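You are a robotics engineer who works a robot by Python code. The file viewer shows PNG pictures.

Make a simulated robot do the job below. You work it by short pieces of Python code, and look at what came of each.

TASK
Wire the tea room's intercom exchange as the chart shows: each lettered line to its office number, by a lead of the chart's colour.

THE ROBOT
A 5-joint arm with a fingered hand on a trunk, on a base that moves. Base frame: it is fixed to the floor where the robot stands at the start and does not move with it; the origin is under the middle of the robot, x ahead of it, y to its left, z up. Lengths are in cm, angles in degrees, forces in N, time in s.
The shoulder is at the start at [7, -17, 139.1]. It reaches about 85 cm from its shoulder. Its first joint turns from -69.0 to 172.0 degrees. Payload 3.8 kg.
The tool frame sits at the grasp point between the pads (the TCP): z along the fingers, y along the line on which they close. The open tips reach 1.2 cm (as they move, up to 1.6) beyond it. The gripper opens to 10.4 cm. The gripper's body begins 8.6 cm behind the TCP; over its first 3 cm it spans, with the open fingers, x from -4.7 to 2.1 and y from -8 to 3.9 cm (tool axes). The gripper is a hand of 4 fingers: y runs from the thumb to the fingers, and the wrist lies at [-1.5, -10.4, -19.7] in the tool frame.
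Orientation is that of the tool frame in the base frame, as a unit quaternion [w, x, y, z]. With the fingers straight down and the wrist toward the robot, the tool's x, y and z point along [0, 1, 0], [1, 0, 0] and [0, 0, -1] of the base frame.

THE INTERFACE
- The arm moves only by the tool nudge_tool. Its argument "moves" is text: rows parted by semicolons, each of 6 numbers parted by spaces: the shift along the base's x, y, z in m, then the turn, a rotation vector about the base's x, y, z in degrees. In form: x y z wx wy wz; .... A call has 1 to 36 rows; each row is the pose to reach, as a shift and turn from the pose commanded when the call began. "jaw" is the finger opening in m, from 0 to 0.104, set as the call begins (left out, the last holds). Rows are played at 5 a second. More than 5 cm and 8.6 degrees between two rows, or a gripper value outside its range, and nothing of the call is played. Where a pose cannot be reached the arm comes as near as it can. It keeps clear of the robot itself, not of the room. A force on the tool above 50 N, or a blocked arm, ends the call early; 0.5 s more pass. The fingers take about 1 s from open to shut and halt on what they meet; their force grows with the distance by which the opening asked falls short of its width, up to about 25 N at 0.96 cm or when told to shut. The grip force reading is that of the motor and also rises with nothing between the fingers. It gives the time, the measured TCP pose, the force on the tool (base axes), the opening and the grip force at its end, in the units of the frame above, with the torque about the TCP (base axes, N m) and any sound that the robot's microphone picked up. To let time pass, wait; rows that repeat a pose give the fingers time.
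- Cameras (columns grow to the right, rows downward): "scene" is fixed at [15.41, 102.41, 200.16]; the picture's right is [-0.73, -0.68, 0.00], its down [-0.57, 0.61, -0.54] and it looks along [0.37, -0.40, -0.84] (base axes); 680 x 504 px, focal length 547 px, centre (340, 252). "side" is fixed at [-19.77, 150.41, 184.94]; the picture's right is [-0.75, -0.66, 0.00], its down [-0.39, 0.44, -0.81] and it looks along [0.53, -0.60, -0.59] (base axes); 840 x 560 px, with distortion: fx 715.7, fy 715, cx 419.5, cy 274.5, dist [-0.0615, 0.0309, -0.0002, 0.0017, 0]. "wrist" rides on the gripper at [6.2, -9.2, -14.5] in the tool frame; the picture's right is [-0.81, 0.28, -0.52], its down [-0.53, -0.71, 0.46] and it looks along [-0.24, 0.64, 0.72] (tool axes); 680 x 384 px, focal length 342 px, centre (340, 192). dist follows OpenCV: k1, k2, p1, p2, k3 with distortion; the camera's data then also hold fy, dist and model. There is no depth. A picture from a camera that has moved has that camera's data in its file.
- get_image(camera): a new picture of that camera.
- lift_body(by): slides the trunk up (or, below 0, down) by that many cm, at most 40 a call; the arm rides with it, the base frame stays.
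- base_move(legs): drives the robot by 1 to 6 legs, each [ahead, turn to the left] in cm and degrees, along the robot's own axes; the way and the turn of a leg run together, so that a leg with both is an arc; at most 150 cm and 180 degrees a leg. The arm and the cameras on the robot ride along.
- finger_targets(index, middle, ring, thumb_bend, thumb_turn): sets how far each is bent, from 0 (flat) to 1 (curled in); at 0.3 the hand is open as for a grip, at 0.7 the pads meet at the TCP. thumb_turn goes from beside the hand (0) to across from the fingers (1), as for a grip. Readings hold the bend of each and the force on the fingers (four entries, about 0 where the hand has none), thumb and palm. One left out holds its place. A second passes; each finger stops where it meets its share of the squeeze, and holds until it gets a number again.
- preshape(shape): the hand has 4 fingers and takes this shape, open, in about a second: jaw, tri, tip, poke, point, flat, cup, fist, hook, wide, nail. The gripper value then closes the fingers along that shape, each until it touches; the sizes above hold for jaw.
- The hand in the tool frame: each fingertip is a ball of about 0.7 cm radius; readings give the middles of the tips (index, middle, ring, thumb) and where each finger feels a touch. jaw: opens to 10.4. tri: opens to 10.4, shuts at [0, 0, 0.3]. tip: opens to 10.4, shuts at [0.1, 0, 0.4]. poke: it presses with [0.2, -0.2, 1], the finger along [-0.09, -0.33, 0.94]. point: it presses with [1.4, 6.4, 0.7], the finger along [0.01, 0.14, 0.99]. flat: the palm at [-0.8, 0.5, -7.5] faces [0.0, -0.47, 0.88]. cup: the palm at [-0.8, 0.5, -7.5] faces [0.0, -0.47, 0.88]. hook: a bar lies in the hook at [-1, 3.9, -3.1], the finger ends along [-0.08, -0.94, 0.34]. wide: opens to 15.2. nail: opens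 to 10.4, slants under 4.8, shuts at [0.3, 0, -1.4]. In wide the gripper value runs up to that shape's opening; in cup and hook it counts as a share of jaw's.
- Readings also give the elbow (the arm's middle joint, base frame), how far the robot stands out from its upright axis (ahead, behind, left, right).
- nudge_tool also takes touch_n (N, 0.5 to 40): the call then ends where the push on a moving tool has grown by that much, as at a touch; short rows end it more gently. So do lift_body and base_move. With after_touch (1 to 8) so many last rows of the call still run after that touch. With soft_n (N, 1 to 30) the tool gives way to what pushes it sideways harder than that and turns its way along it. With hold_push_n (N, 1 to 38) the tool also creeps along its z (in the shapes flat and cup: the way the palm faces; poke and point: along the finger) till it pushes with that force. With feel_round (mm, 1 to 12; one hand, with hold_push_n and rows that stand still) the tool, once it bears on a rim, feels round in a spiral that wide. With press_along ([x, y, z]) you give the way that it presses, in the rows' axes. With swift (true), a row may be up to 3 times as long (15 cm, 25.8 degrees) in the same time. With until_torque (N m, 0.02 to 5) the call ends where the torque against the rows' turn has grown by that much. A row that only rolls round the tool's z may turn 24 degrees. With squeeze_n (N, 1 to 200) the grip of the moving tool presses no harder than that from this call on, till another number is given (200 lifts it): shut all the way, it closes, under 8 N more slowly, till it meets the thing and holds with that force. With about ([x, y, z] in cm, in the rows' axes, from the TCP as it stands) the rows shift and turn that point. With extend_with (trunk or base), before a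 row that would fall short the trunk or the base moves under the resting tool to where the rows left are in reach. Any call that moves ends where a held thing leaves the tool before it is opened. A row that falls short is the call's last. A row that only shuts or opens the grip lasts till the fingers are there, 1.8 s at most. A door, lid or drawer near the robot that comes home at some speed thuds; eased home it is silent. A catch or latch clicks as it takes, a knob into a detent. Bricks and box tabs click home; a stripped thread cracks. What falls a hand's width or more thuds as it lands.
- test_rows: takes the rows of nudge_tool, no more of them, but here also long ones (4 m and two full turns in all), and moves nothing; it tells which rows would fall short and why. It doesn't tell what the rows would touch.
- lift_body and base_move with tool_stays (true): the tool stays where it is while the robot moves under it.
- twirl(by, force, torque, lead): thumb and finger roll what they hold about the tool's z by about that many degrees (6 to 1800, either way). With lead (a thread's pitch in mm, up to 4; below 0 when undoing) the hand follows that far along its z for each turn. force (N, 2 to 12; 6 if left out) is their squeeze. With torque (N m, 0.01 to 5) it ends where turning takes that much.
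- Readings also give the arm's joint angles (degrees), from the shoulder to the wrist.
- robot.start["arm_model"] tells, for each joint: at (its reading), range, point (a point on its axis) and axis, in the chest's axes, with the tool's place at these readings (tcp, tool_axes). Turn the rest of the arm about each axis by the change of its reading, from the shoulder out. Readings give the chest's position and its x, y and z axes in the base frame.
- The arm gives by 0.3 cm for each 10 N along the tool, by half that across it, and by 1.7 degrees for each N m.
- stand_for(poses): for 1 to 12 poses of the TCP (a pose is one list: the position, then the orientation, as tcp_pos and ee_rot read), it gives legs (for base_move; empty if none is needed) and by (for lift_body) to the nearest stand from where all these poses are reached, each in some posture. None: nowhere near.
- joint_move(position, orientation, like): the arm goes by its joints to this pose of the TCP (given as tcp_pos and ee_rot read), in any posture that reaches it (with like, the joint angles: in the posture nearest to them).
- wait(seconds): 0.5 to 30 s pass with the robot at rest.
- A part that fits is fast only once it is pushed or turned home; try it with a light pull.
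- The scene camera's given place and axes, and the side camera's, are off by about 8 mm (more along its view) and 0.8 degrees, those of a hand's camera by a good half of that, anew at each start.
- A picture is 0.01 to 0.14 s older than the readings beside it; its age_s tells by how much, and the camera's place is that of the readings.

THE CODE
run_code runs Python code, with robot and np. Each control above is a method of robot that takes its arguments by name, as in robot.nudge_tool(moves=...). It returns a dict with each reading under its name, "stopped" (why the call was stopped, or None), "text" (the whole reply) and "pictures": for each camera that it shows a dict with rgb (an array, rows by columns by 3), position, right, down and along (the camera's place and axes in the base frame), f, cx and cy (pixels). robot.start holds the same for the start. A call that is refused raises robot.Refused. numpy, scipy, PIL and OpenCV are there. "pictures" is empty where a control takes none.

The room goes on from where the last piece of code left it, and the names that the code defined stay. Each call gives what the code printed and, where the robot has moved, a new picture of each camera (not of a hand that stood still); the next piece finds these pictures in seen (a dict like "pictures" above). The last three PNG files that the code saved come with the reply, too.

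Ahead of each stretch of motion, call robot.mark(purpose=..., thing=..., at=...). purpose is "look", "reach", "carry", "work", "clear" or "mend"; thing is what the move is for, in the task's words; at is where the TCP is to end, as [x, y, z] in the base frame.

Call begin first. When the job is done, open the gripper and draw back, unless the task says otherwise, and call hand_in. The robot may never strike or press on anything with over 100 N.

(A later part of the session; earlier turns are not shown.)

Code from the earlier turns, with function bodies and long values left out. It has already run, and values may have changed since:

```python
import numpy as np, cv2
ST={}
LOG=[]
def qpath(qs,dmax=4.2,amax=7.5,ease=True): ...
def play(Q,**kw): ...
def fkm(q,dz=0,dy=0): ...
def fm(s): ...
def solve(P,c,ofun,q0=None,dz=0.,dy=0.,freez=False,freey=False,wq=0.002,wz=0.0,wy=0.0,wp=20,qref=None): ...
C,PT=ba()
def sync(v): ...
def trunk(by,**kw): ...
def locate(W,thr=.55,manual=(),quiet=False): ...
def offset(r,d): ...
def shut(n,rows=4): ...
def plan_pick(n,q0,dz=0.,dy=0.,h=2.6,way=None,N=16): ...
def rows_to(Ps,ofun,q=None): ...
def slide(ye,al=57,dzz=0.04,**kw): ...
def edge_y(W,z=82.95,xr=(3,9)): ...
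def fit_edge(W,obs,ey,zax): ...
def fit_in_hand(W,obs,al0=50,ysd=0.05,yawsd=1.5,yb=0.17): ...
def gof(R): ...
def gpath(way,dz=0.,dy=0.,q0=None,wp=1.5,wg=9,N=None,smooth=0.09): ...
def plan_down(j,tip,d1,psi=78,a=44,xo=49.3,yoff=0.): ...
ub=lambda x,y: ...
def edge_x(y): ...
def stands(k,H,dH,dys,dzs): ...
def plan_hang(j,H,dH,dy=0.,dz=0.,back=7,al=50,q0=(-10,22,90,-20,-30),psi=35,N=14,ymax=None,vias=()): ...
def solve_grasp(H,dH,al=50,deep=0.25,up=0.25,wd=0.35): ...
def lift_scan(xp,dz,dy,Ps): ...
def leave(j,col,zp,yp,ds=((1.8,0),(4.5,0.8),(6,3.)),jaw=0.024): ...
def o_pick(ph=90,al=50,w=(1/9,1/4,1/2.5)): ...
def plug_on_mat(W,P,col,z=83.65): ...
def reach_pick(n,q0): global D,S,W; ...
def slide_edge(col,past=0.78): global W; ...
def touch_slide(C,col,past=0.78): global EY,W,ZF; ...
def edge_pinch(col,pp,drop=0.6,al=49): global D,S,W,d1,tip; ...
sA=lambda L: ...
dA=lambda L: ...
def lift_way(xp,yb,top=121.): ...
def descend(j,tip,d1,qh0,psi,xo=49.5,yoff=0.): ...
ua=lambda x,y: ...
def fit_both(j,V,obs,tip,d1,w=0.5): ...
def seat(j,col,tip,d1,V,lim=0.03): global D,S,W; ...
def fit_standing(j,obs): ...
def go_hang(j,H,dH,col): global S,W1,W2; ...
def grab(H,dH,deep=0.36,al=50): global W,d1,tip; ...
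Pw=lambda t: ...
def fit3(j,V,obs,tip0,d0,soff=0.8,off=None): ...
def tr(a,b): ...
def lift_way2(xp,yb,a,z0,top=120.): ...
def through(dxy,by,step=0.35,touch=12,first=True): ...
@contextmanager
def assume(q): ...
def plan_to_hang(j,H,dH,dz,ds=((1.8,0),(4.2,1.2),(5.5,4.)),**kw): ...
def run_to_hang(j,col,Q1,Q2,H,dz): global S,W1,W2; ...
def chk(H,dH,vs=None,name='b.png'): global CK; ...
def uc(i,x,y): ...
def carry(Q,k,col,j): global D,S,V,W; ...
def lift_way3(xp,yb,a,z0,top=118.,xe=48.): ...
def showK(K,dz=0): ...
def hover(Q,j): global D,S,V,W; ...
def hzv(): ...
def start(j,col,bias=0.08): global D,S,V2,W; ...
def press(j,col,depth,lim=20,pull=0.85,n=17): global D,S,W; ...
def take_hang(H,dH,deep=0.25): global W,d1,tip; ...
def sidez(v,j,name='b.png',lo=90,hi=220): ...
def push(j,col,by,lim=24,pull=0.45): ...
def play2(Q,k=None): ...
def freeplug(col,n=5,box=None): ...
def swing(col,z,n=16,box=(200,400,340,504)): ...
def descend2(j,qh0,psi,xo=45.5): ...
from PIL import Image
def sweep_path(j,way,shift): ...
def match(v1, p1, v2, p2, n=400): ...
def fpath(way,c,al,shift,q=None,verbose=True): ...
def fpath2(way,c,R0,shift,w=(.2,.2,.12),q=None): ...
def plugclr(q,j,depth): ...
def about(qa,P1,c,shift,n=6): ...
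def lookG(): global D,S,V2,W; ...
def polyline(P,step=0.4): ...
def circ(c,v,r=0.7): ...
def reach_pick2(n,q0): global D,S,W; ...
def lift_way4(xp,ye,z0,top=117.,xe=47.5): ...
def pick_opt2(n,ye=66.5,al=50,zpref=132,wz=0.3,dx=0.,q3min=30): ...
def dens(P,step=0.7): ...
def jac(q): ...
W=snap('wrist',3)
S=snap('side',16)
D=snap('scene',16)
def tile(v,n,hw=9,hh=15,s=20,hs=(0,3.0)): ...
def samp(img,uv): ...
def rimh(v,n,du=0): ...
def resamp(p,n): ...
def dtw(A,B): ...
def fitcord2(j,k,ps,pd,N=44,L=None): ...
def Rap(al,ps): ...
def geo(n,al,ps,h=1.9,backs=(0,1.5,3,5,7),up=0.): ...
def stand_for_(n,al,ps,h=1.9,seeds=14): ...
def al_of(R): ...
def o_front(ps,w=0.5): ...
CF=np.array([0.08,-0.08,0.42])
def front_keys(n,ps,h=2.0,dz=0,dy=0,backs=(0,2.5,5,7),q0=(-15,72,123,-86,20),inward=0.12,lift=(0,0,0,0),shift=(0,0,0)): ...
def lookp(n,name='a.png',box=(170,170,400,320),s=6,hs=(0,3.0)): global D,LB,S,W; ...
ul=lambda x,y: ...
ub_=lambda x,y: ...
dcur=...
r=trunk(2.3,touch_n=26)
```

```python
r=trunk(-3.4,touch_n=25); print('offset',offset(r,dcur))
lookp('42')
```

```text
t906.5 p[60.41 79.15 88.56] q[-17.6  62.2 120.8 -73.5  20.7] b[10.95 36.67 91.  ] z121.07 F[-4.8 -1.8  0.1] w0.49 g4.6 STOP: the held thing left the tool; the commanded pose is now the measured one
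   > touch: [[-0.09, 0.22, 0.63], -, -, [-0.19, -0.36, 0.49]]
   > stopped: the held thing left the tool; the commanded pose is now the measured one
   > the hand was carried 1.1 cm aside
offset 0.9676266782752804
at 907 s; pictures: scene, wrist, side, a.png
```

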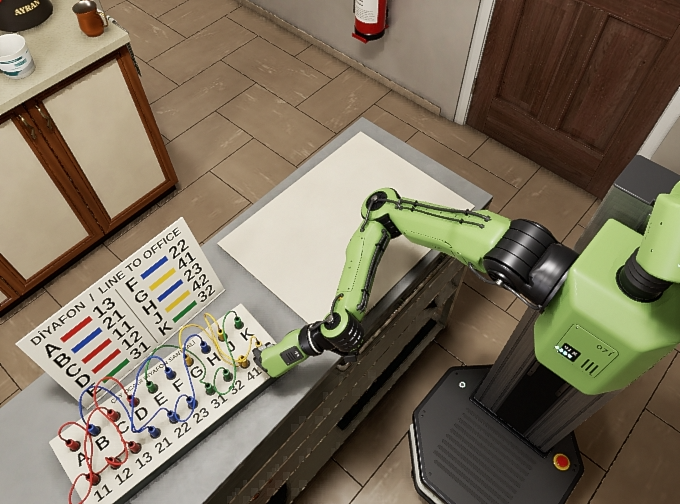

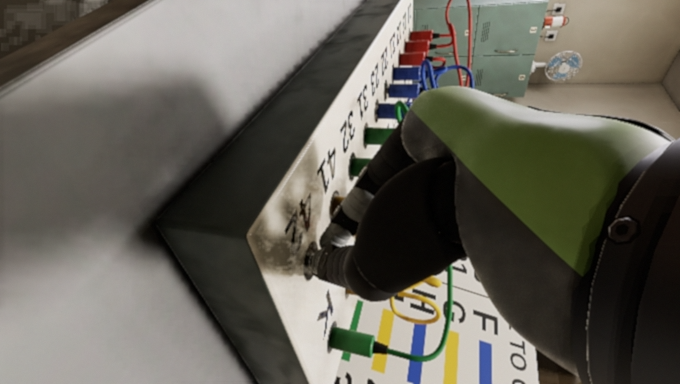

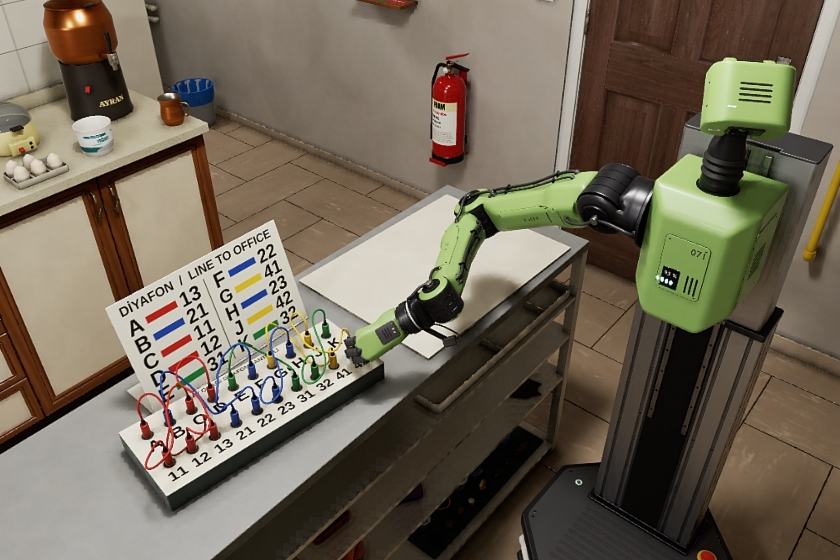

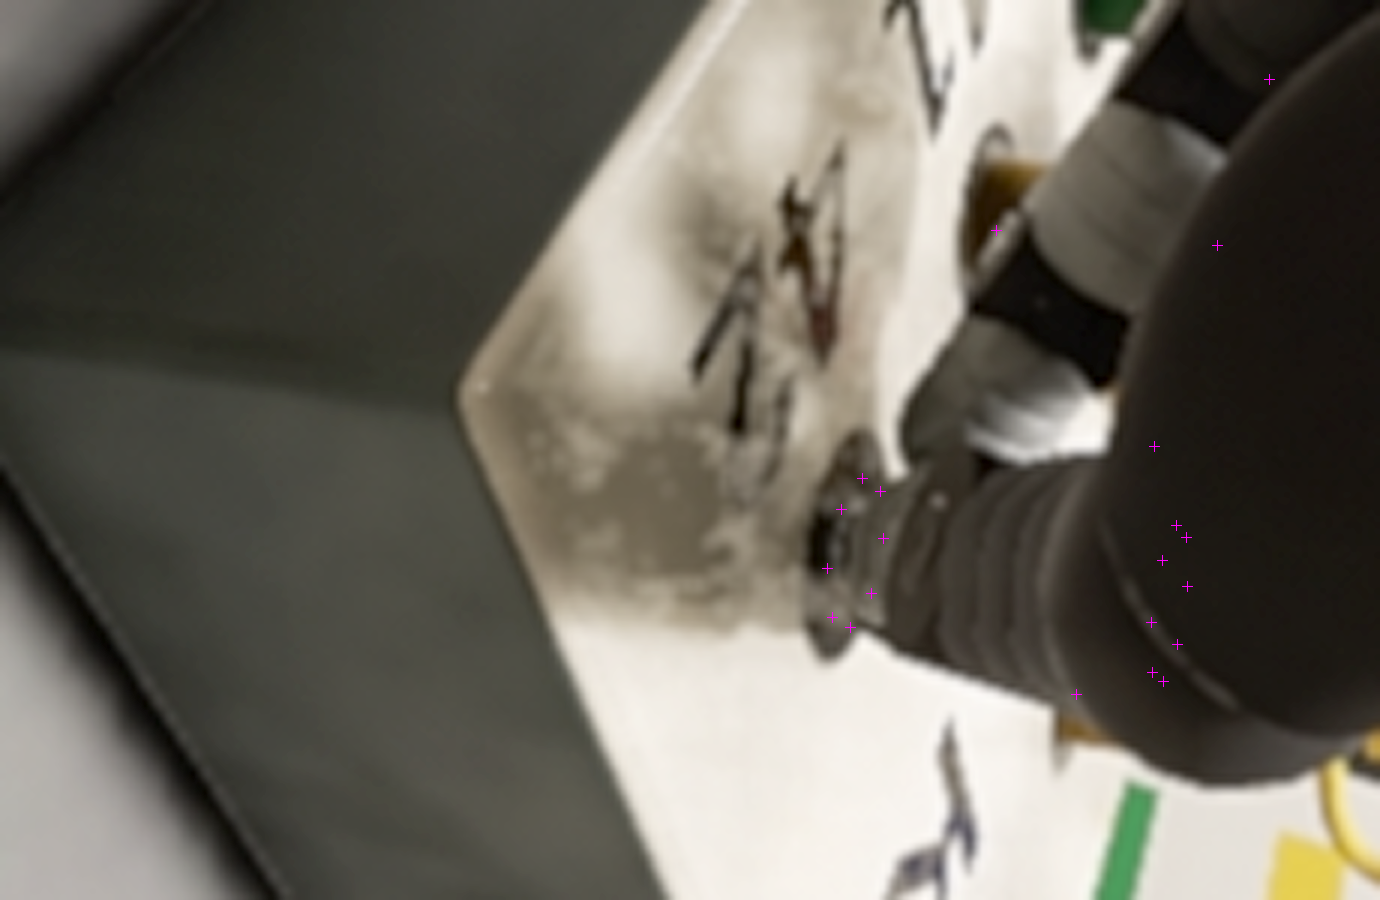

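```python
sync(W)
sh=np.array([0.22,-0.02,0.08])
kk=front_keys('42',0,backs=(0,),lift=(0,),q0=ST['q'],shift=sh,h=2.4,inward=0.3)
robot.mark(purpose='mend',thing='yellow plug in 42: grip anew and press it home',at=[float(v) for v in np.round(fkm(kk[0])[0],1)])
r=play([ST['q'].copy()]*2+list(qpath([ST['q'],kk[0]],dmax=0.8,amax=4)),jaw=0.026)
lookp('42',hs=(0,0.8,3.8))
print('pinch rel',W['tp']+W['tR']@CF+sh-PT['42'])
Image.fromarray(np.hstack([tile(S,'42',hw=16,hh=16,s=18),tile(D,'42',hw=16,hh=16,s=18)])).save('b.png')
```

```text
[-18.  65. 121. -75.  21.] [61.7 78.9 89.5] al 51 psi -0 roll -0.0 c 0.00 {'panel': 2.8, '41': 0.7, 'soft': 0.9}
t909.0 p[61.78 79.06 89.56] q[-17.7  64.5 120.6 -75.1  20.6] b[10.95 36.66 91.  ] z121.05 F[-0.7 -0.4  0.2] w2.41 g0.1 
   > joints allow a turn about the tool's z of: [0.0, 0.0]
pinch rel [0.64 0.22 2.16]
at 909 s; pictures: scene, wrist, side, a.png, b.png
```

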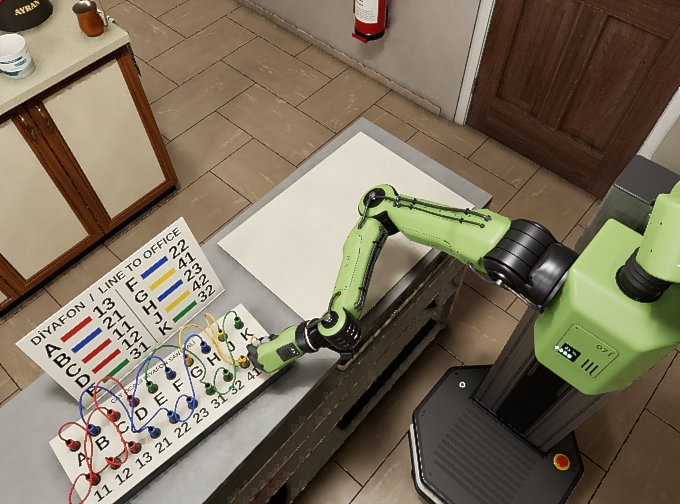

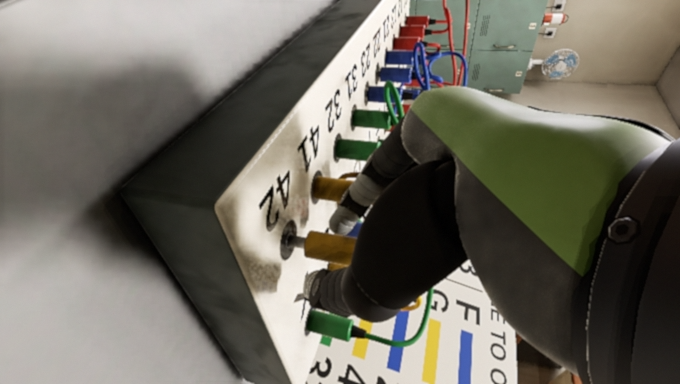

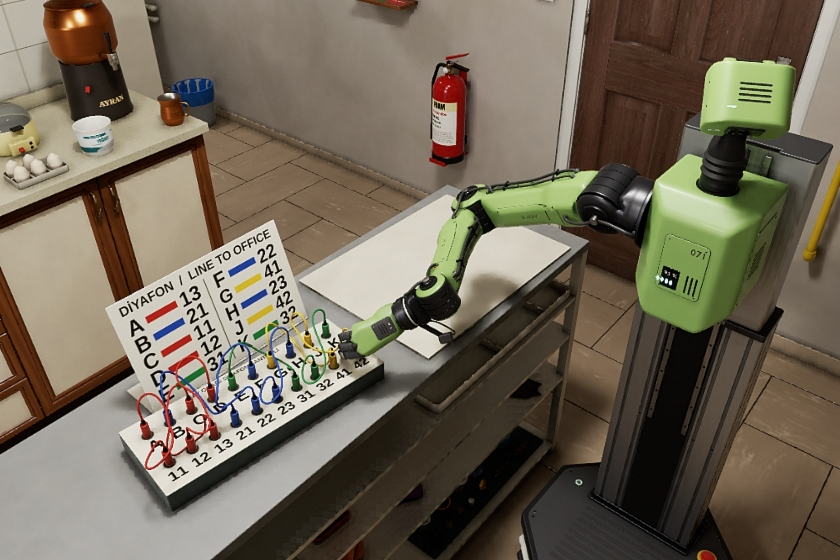

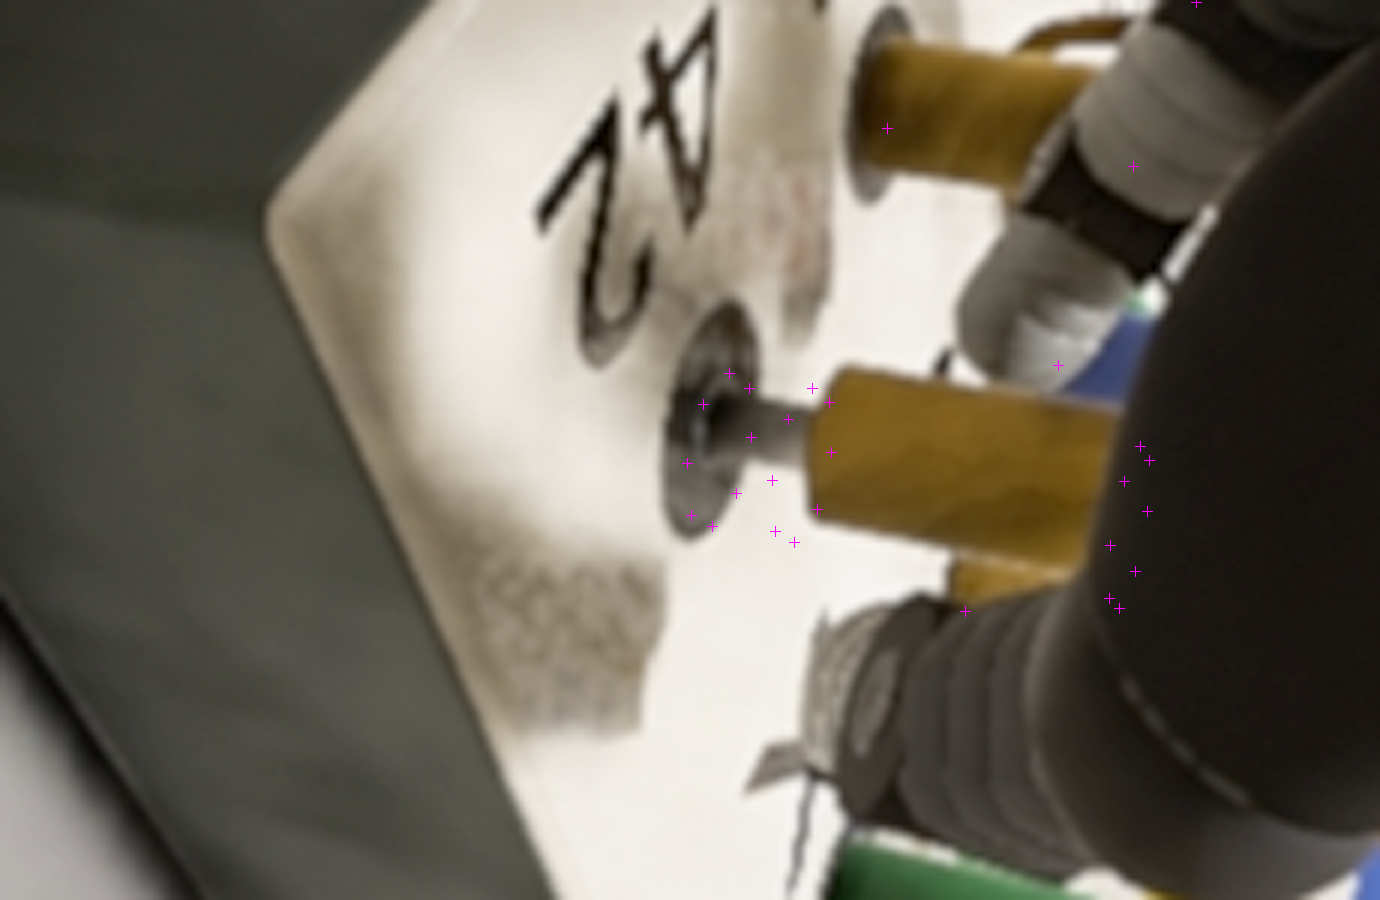

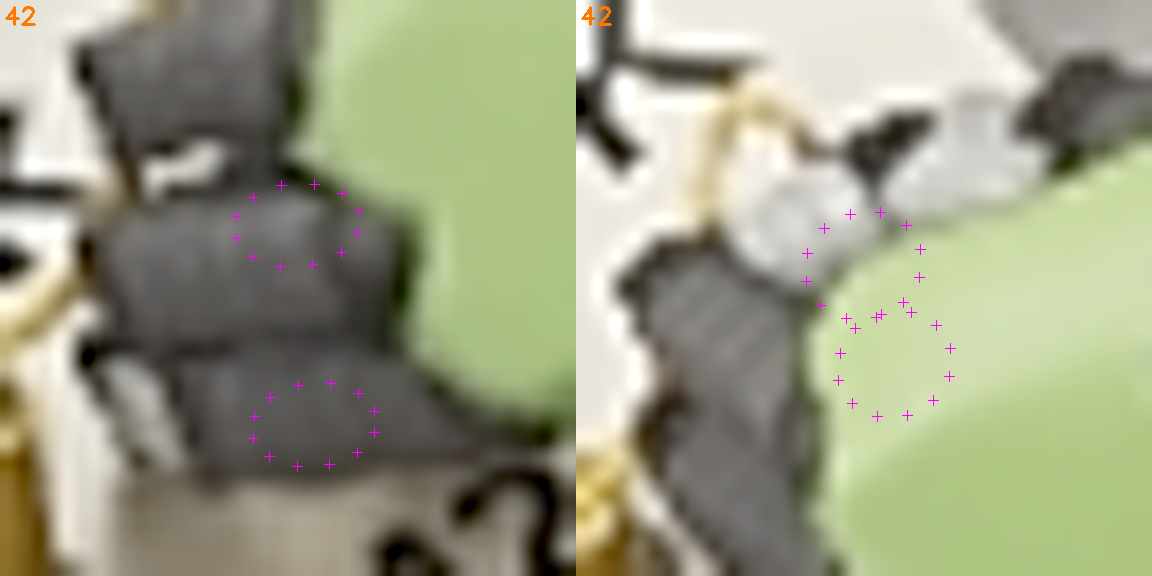

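```python
V=locate(W,manual=[('42',ul(711,420)),('41',ul(880,103))])
print('pinch rel',V['tp']+V['tR']@CF-PT['42'])
sh=0.5*V['shift'][:3]+0.5*np.array([0.3,-0.03,0.05]); sync(W)
kk=front_keys('42',0,backs=(0,),lift=(0,),q0=ST['q'],shift=sh,h=2.75,inward=0.27)
r=play([kk[0],kk[0]])
e=ST['p']+ST['R']@CF+sh-PT['42']; print('pinch rel',e)
if 0.1<e[0]<0.45 and abs(e[1])<0.35:
    r=shut(17,5); dcur=ST['R'].T@np.array([0,0,-1.]); print('offset',offset(r,dcur),ST['tips'][[0,3]])
lookp('42',hs=(0,1.15,4.15))
```

```text
shift [ 0.23 -0.14  0.09 -0.01 -0.01  0.01] res [ 0.1  0.2 -0.  -0. ]
pinch rel [0.65 0.11 2.16]
   [-18.  65. 122. -76.  21.] [61.7 79.  89.8] al 52 psi -0 roll -0.0 c 0.00 {'panel': 3.1, '41': 0.7, 'soft': 0.8}
t909.6 p[61.34 78.93 90.23] q[-18.5  65.7 122.1 -75.8  21.7] b[10.95 36.66 91.  ] z121.05 F[ 0.7 -0.2 -0.9] w2.41 g0.1 
   > joints allow a turn about the tool's z of: [0.0, 0.0]
pinch rel [ 0.21 -0.13  2.83]
t911.8 p[61.33 78.91 90.22] q[-18.6  65.8 122.2 -75.8  21.9] b[10.95 36.66 91.  ] z121.06 F[0.7 0.3 1.7] w1.39 g16.3 
   > mean force: [-0.28, 0.04, 0.27]
   > touch: [[0.19, 0.87, 0.41], -, -, [-0.05, -0.49, 0.4]]
   > joints allow a turn about the tool's z of: [0.0, 0.0]
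offset 0.41973119923263846 [[ 0.23  1.28  0.33]
 [ 0.12 -1.    0.2 ]]
at 912 s; pictures: scene, wrist, side, a.png
```

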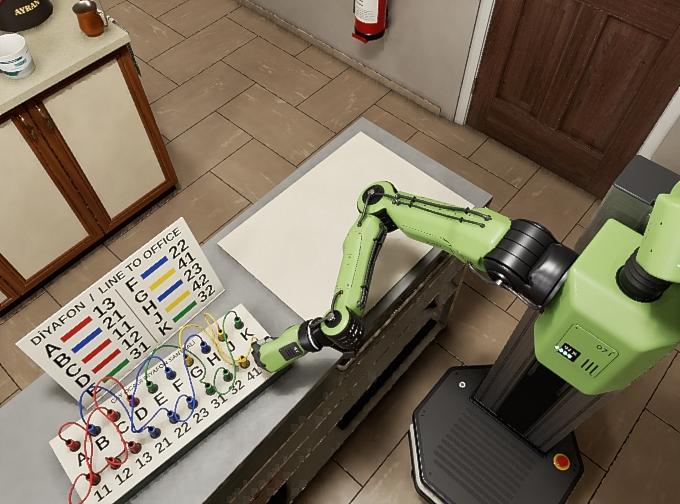

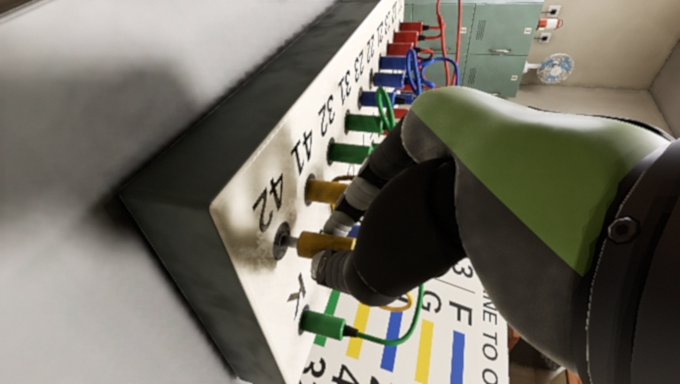

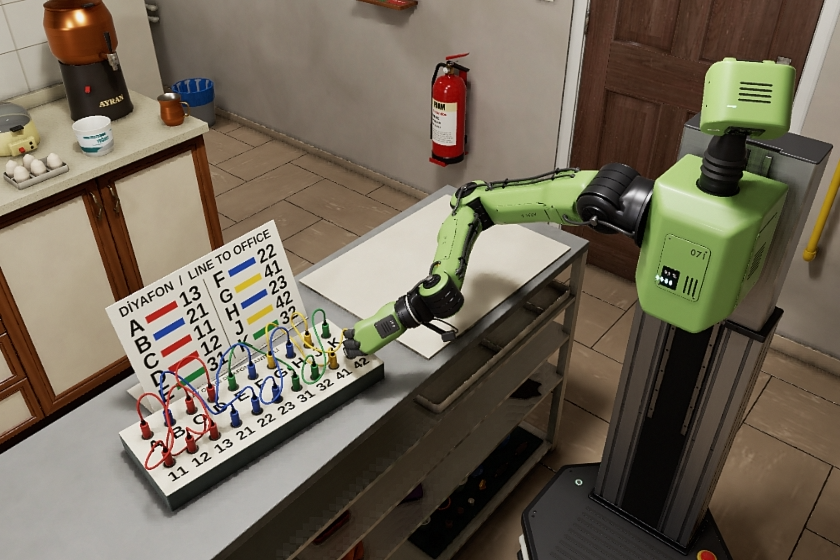

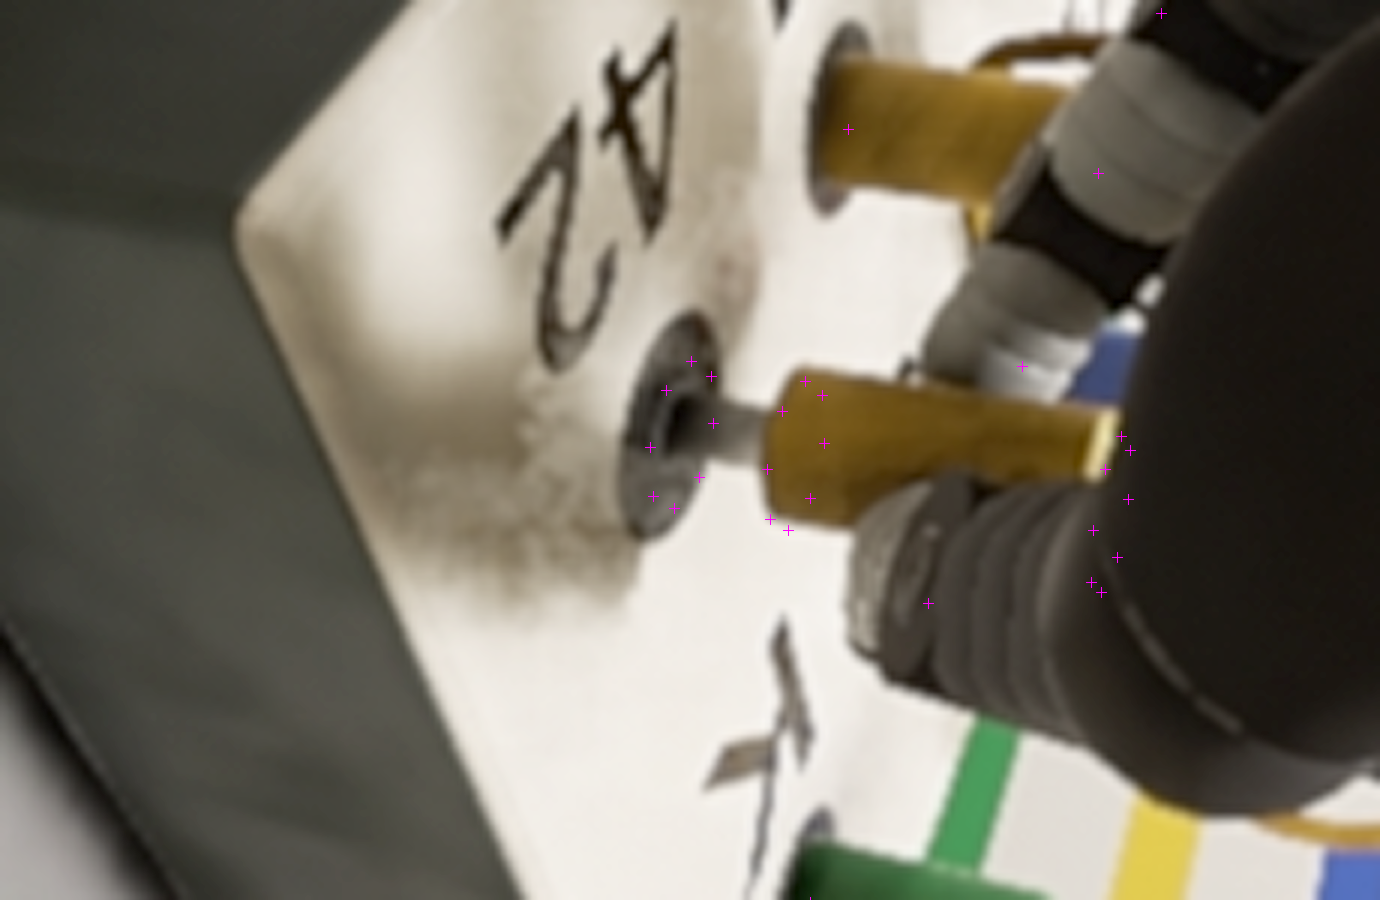

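```python
sync(W)
P_=ST['p']+ST['R']@CF+np.array([0.40,0.15,-0.05])
q,_,_,c=solve(P_,CF,o_front(0),q0=ST['q'])
r=play([ST['q'].copy(),q,q],jaw=0.022)
print('moved',ST['p']+ST['R']@CF-P_)
r=shut(17,4); dcur=ST['R'].T@np.array([0,0,-1.]); print('offset',offset(r,dcur),ST['tips'][[0,3]])
lookp('42',hs=(0,1.15,4.15))
```

```text
t913.5 p[61.71 78.97 90.03] q[-17.7  65.1 121.3 -76.   20.7] b[10.95 36.66 91.  ] z121.05 F[ 0.7 -0.5 -0.2] w2.42 g0.0 
   > joints allow a turn about the tool's z of: [0.0, 0.0]
moved [-0.   -0.01 -0.11]
t915.1 p[61.87 79.17 90.28] q[-17.8  65.5 121.2 -75.9  21.1] b[10.95 36.67 90.9 ] z121.06 F[4.  1.7 4.2] w1.21 g16.9 
   > mean force: [1.29, 0.79, 1.21]
   > touch: [[0.63, 0.68, 0.34], -, -, [0.22, -0.7, 0.11]]
   > joints allow a turn about the tool's z of: [0.0, 0.0]
offset -0.3215821710409534 [[ 0.47  1.06  0.38]
 [ 0.1  -1.24  0.19]]
at 915 s; pictures: scene, wrist, side, a.png
```

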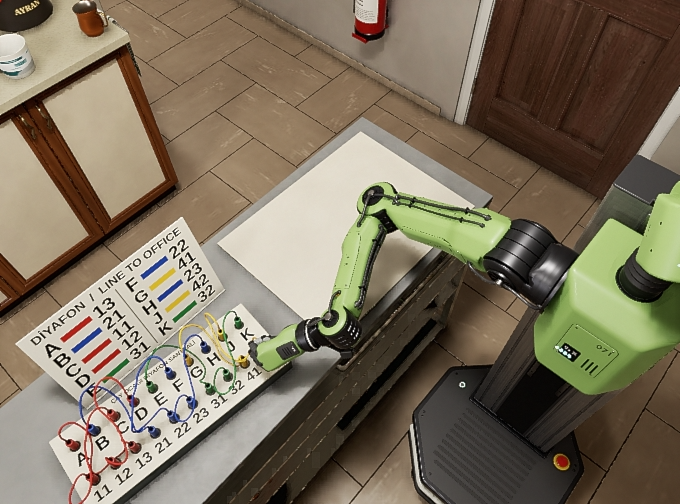

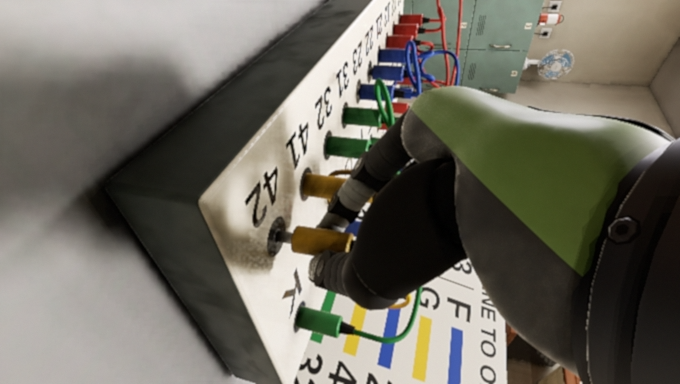

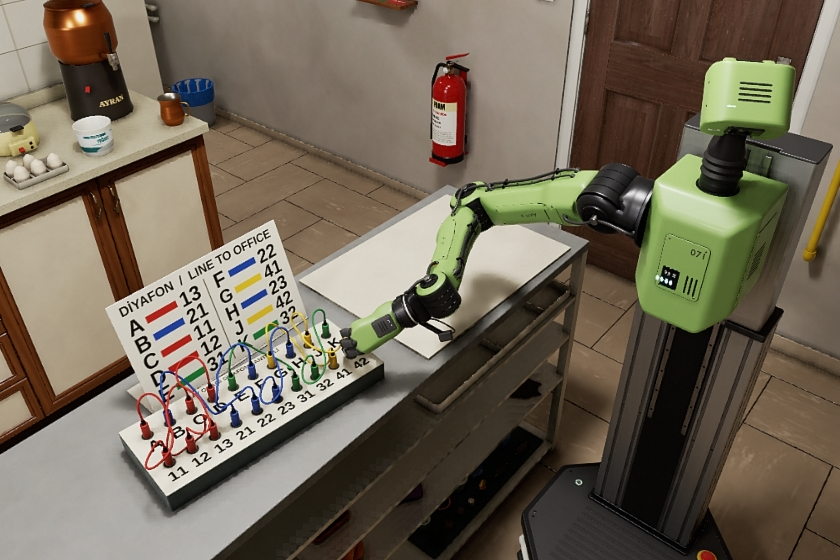

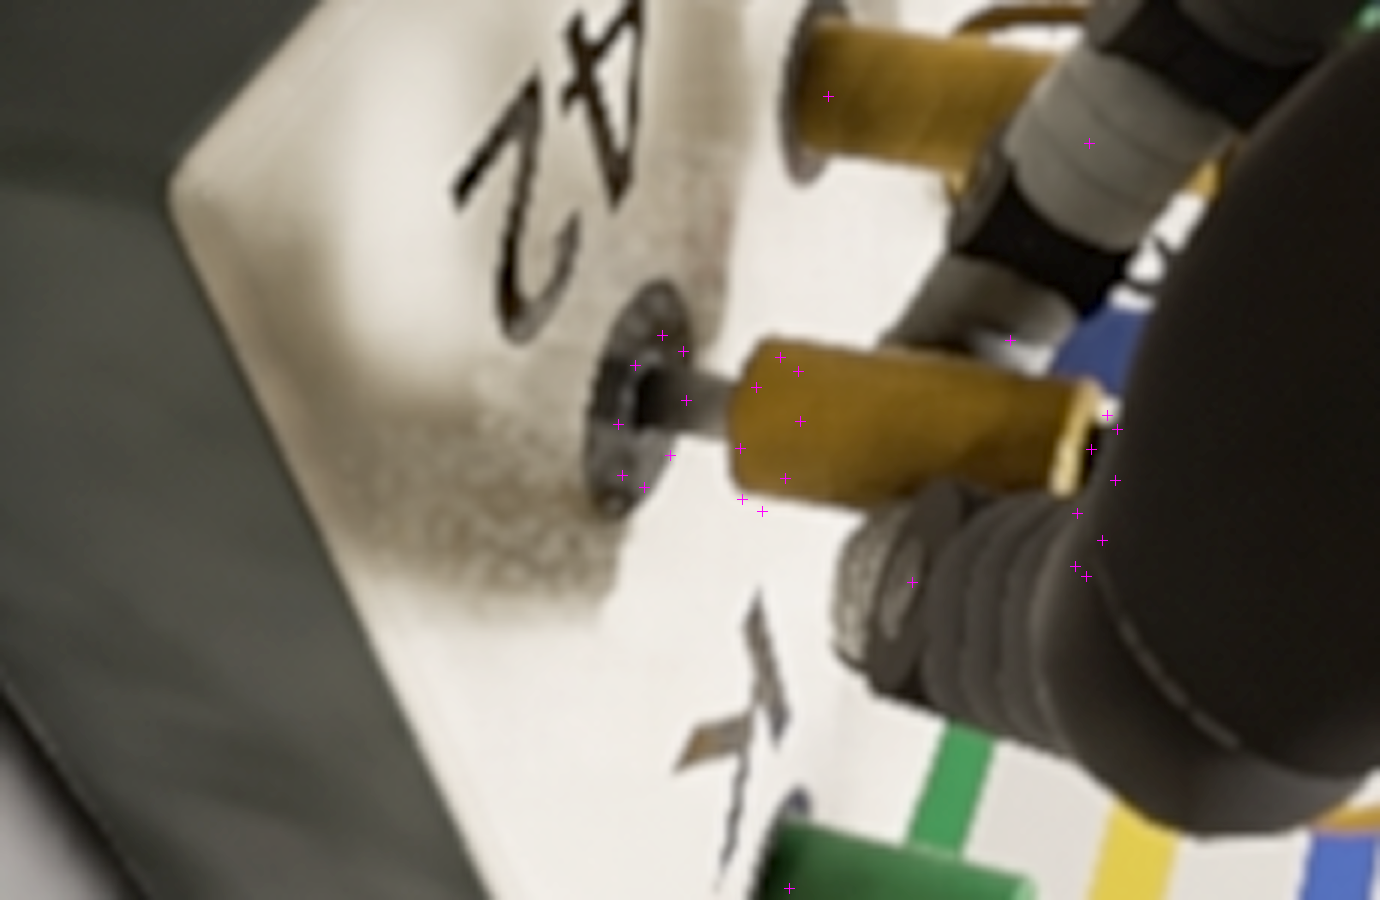

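```python
robot.mark(purpose='mend',thing='yellow plug in 42: press it fully home',at=[float(v) for v in np.round(ST['p']-[0,0,1.3],1)])
r=trunk(-2.4,touch_n=15); print('offset',offset(r,dcur),ST['tips'][[0,3]])
lookp('42')
```

```text
t917.2 p[61.76 79.06 88.59] q[-17.7  65.9 121.7 -76.4  21.2] b[10.95 36.66 91.  ] z118.88 F[ 2.8 -1.9  1.1] w1.26 g17.4 STOP: the force on the tool changed by as much as was asked; the commanded pose is now the measured one
   > touch: [[0.18, 0.6, 0.22], -, -, [-0.22, -0.74, 0.0]]
   > stopped: the force on the tool changed by as much as was asked; the commanded pose is now the measured one
offset -0.35241516198800477 [[ 0.04  1.04  0.36]
 [-0.25 -1.19  0.1 ]]
at 917 s; pictures: scene, wrist, side, a.png
```

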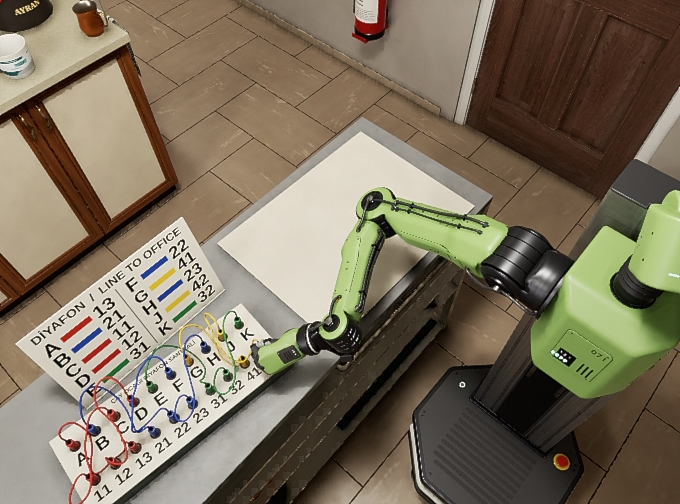

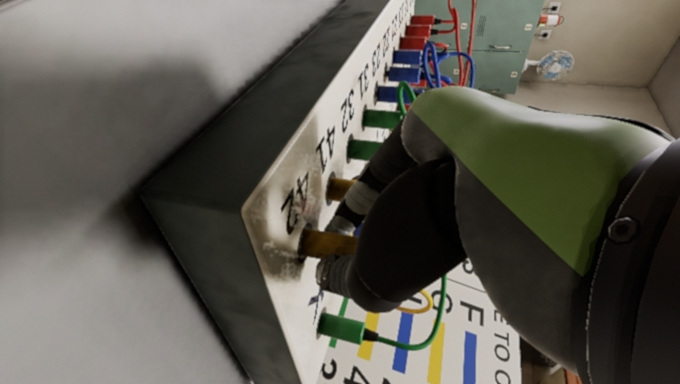

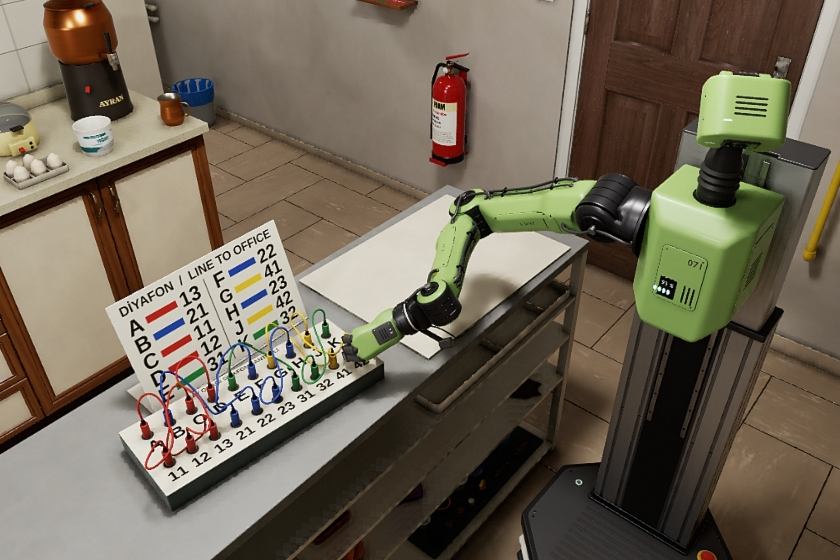

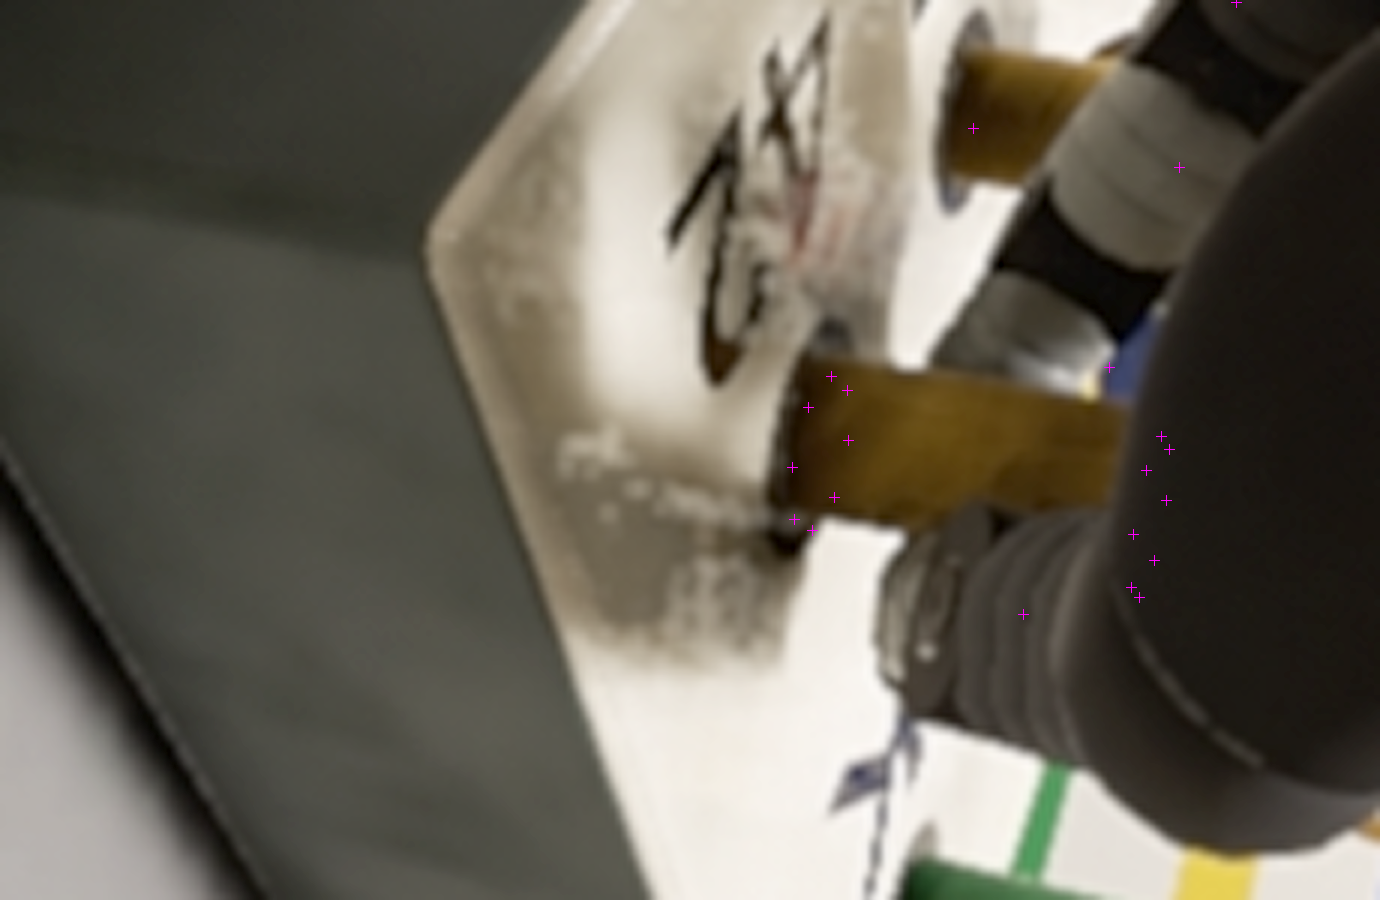

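```python
robot.mark(purpose='mend',thing='yellow plug in 42: lift it clear of the spring to press it home afresh',at=[float(v) for v in np.round(ST['p']+[0,0,2.5],1)])
r=trunk(2.6,touch_n=26); print('offset',offset(r,dcur),ST['tips'][[0,3]])
lookp('42')
```

```text
t919.6 p[62.06 79.25 91.07] q[-17.7  65.8 121.2 -75.9  21.1] b[10.95 36.66 91.  ] z121.71 F[ 7.  -1.4  1.9] w0.41 g17.3 
   > touch: [[0.62, 0.13, 0.03], -, -, [0.32, -0.31, -0.27]]
offset -1.2656509663172484 [[ 0.29  0.39  0.37]
 [-0.19 -0.46  0.07]]
at 920 s; pictures: scene, wrist, side, a.png
```

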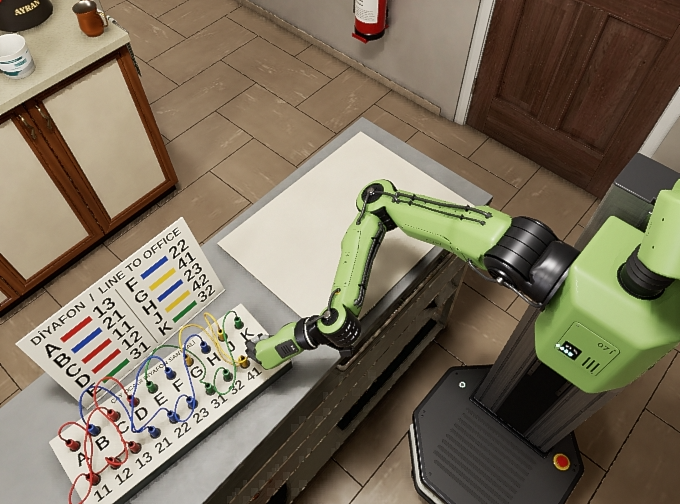

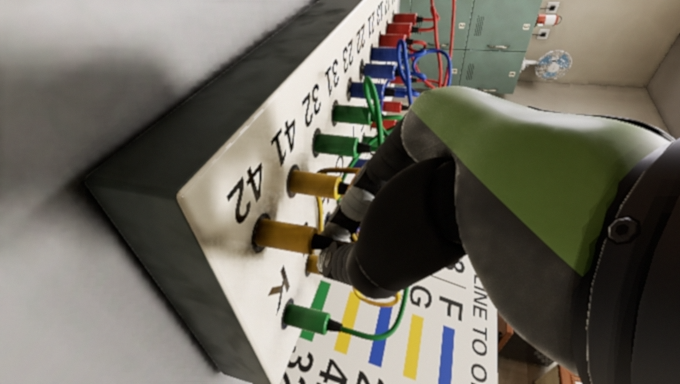

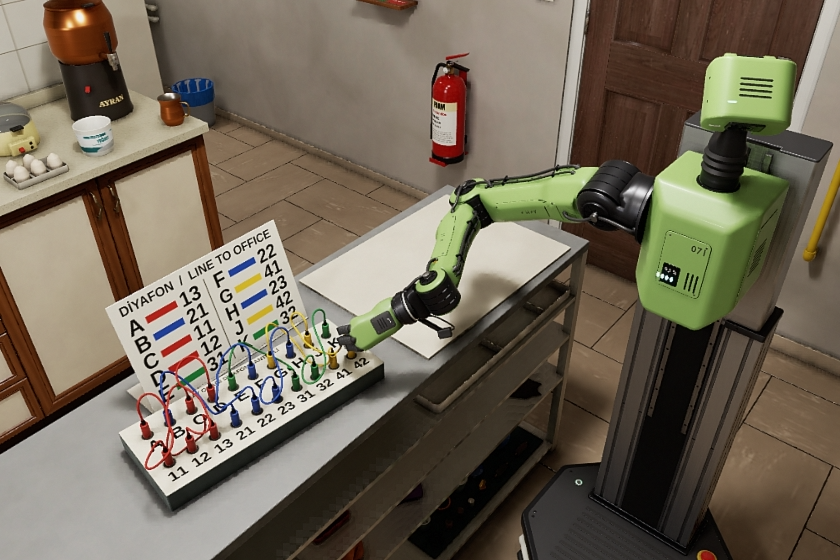

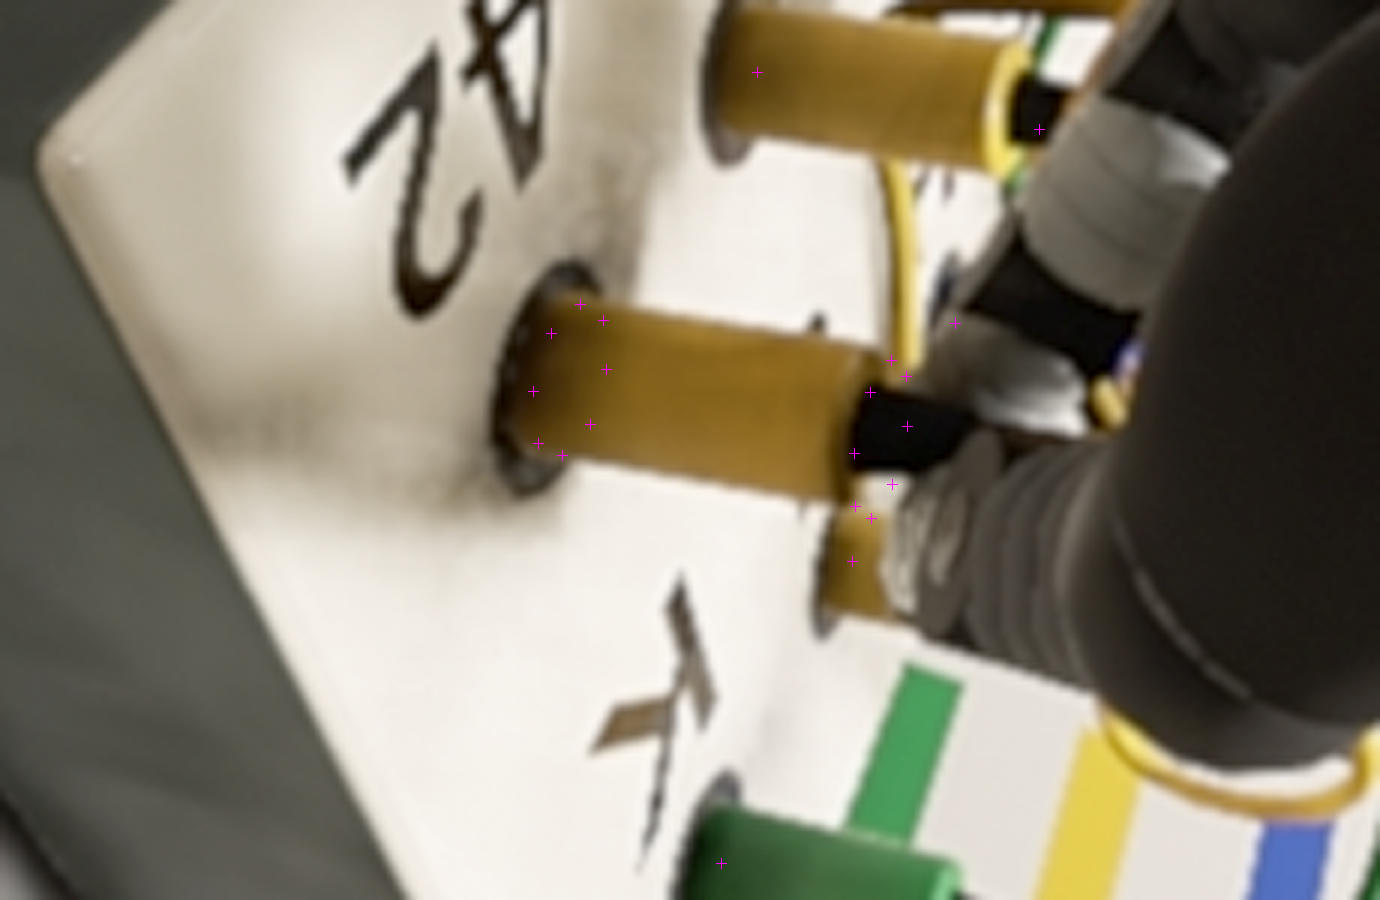

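```python
sh=np.array([0.22,-0.06,0.08]); sync(W)
def goto_pinch(n,ps,h,inward,sh,jaw=None,hold=0,tol=0.12):
    hz=np.array([np.cos(np.radians(ps)),np.sin(np.radians(ps)),0]); T=PT[n]-sh+[0,0,h]+inward*hz
    q,_,_,c=solve(T,CF,o_front(ps),q0=ST['q']); assert c<0.5,c
    kw={} if jaw is None else dict(jaw=jaw)
    r=play([ST['q'].copy()]*hold+list(qpath([ST['q'],q],dmax=0.9,amax=4)),**kw)
    e=ST['p']+ST['R']@CF-T; print('error',e)
    return r,e
robot.mark(purpose='mend',thing='yellow plug in 42: grip anew on its body',at=[float(v) for v in np.round(PT['42']+[0,0,2],1)])
r,e=goto_pinch('42',0,1.7,0.3,sh,jaw=0.026,hold=3)
lookp('42')
```

```text
t922.9 p[61.11 79.03 89.12] q[-17.8  62.9 120.3 -73.6  20.5] b[10.95 36.67 91.  ] z121.72 F[0.1 0.7 0.7] w2.70 g0.0 
   > joints allow a turn about the tool's z of: [0.0, 0.0]
error [-0.37 -0.    0.02]
at 923 s; pictures: scene, wrist, side, a.png
```

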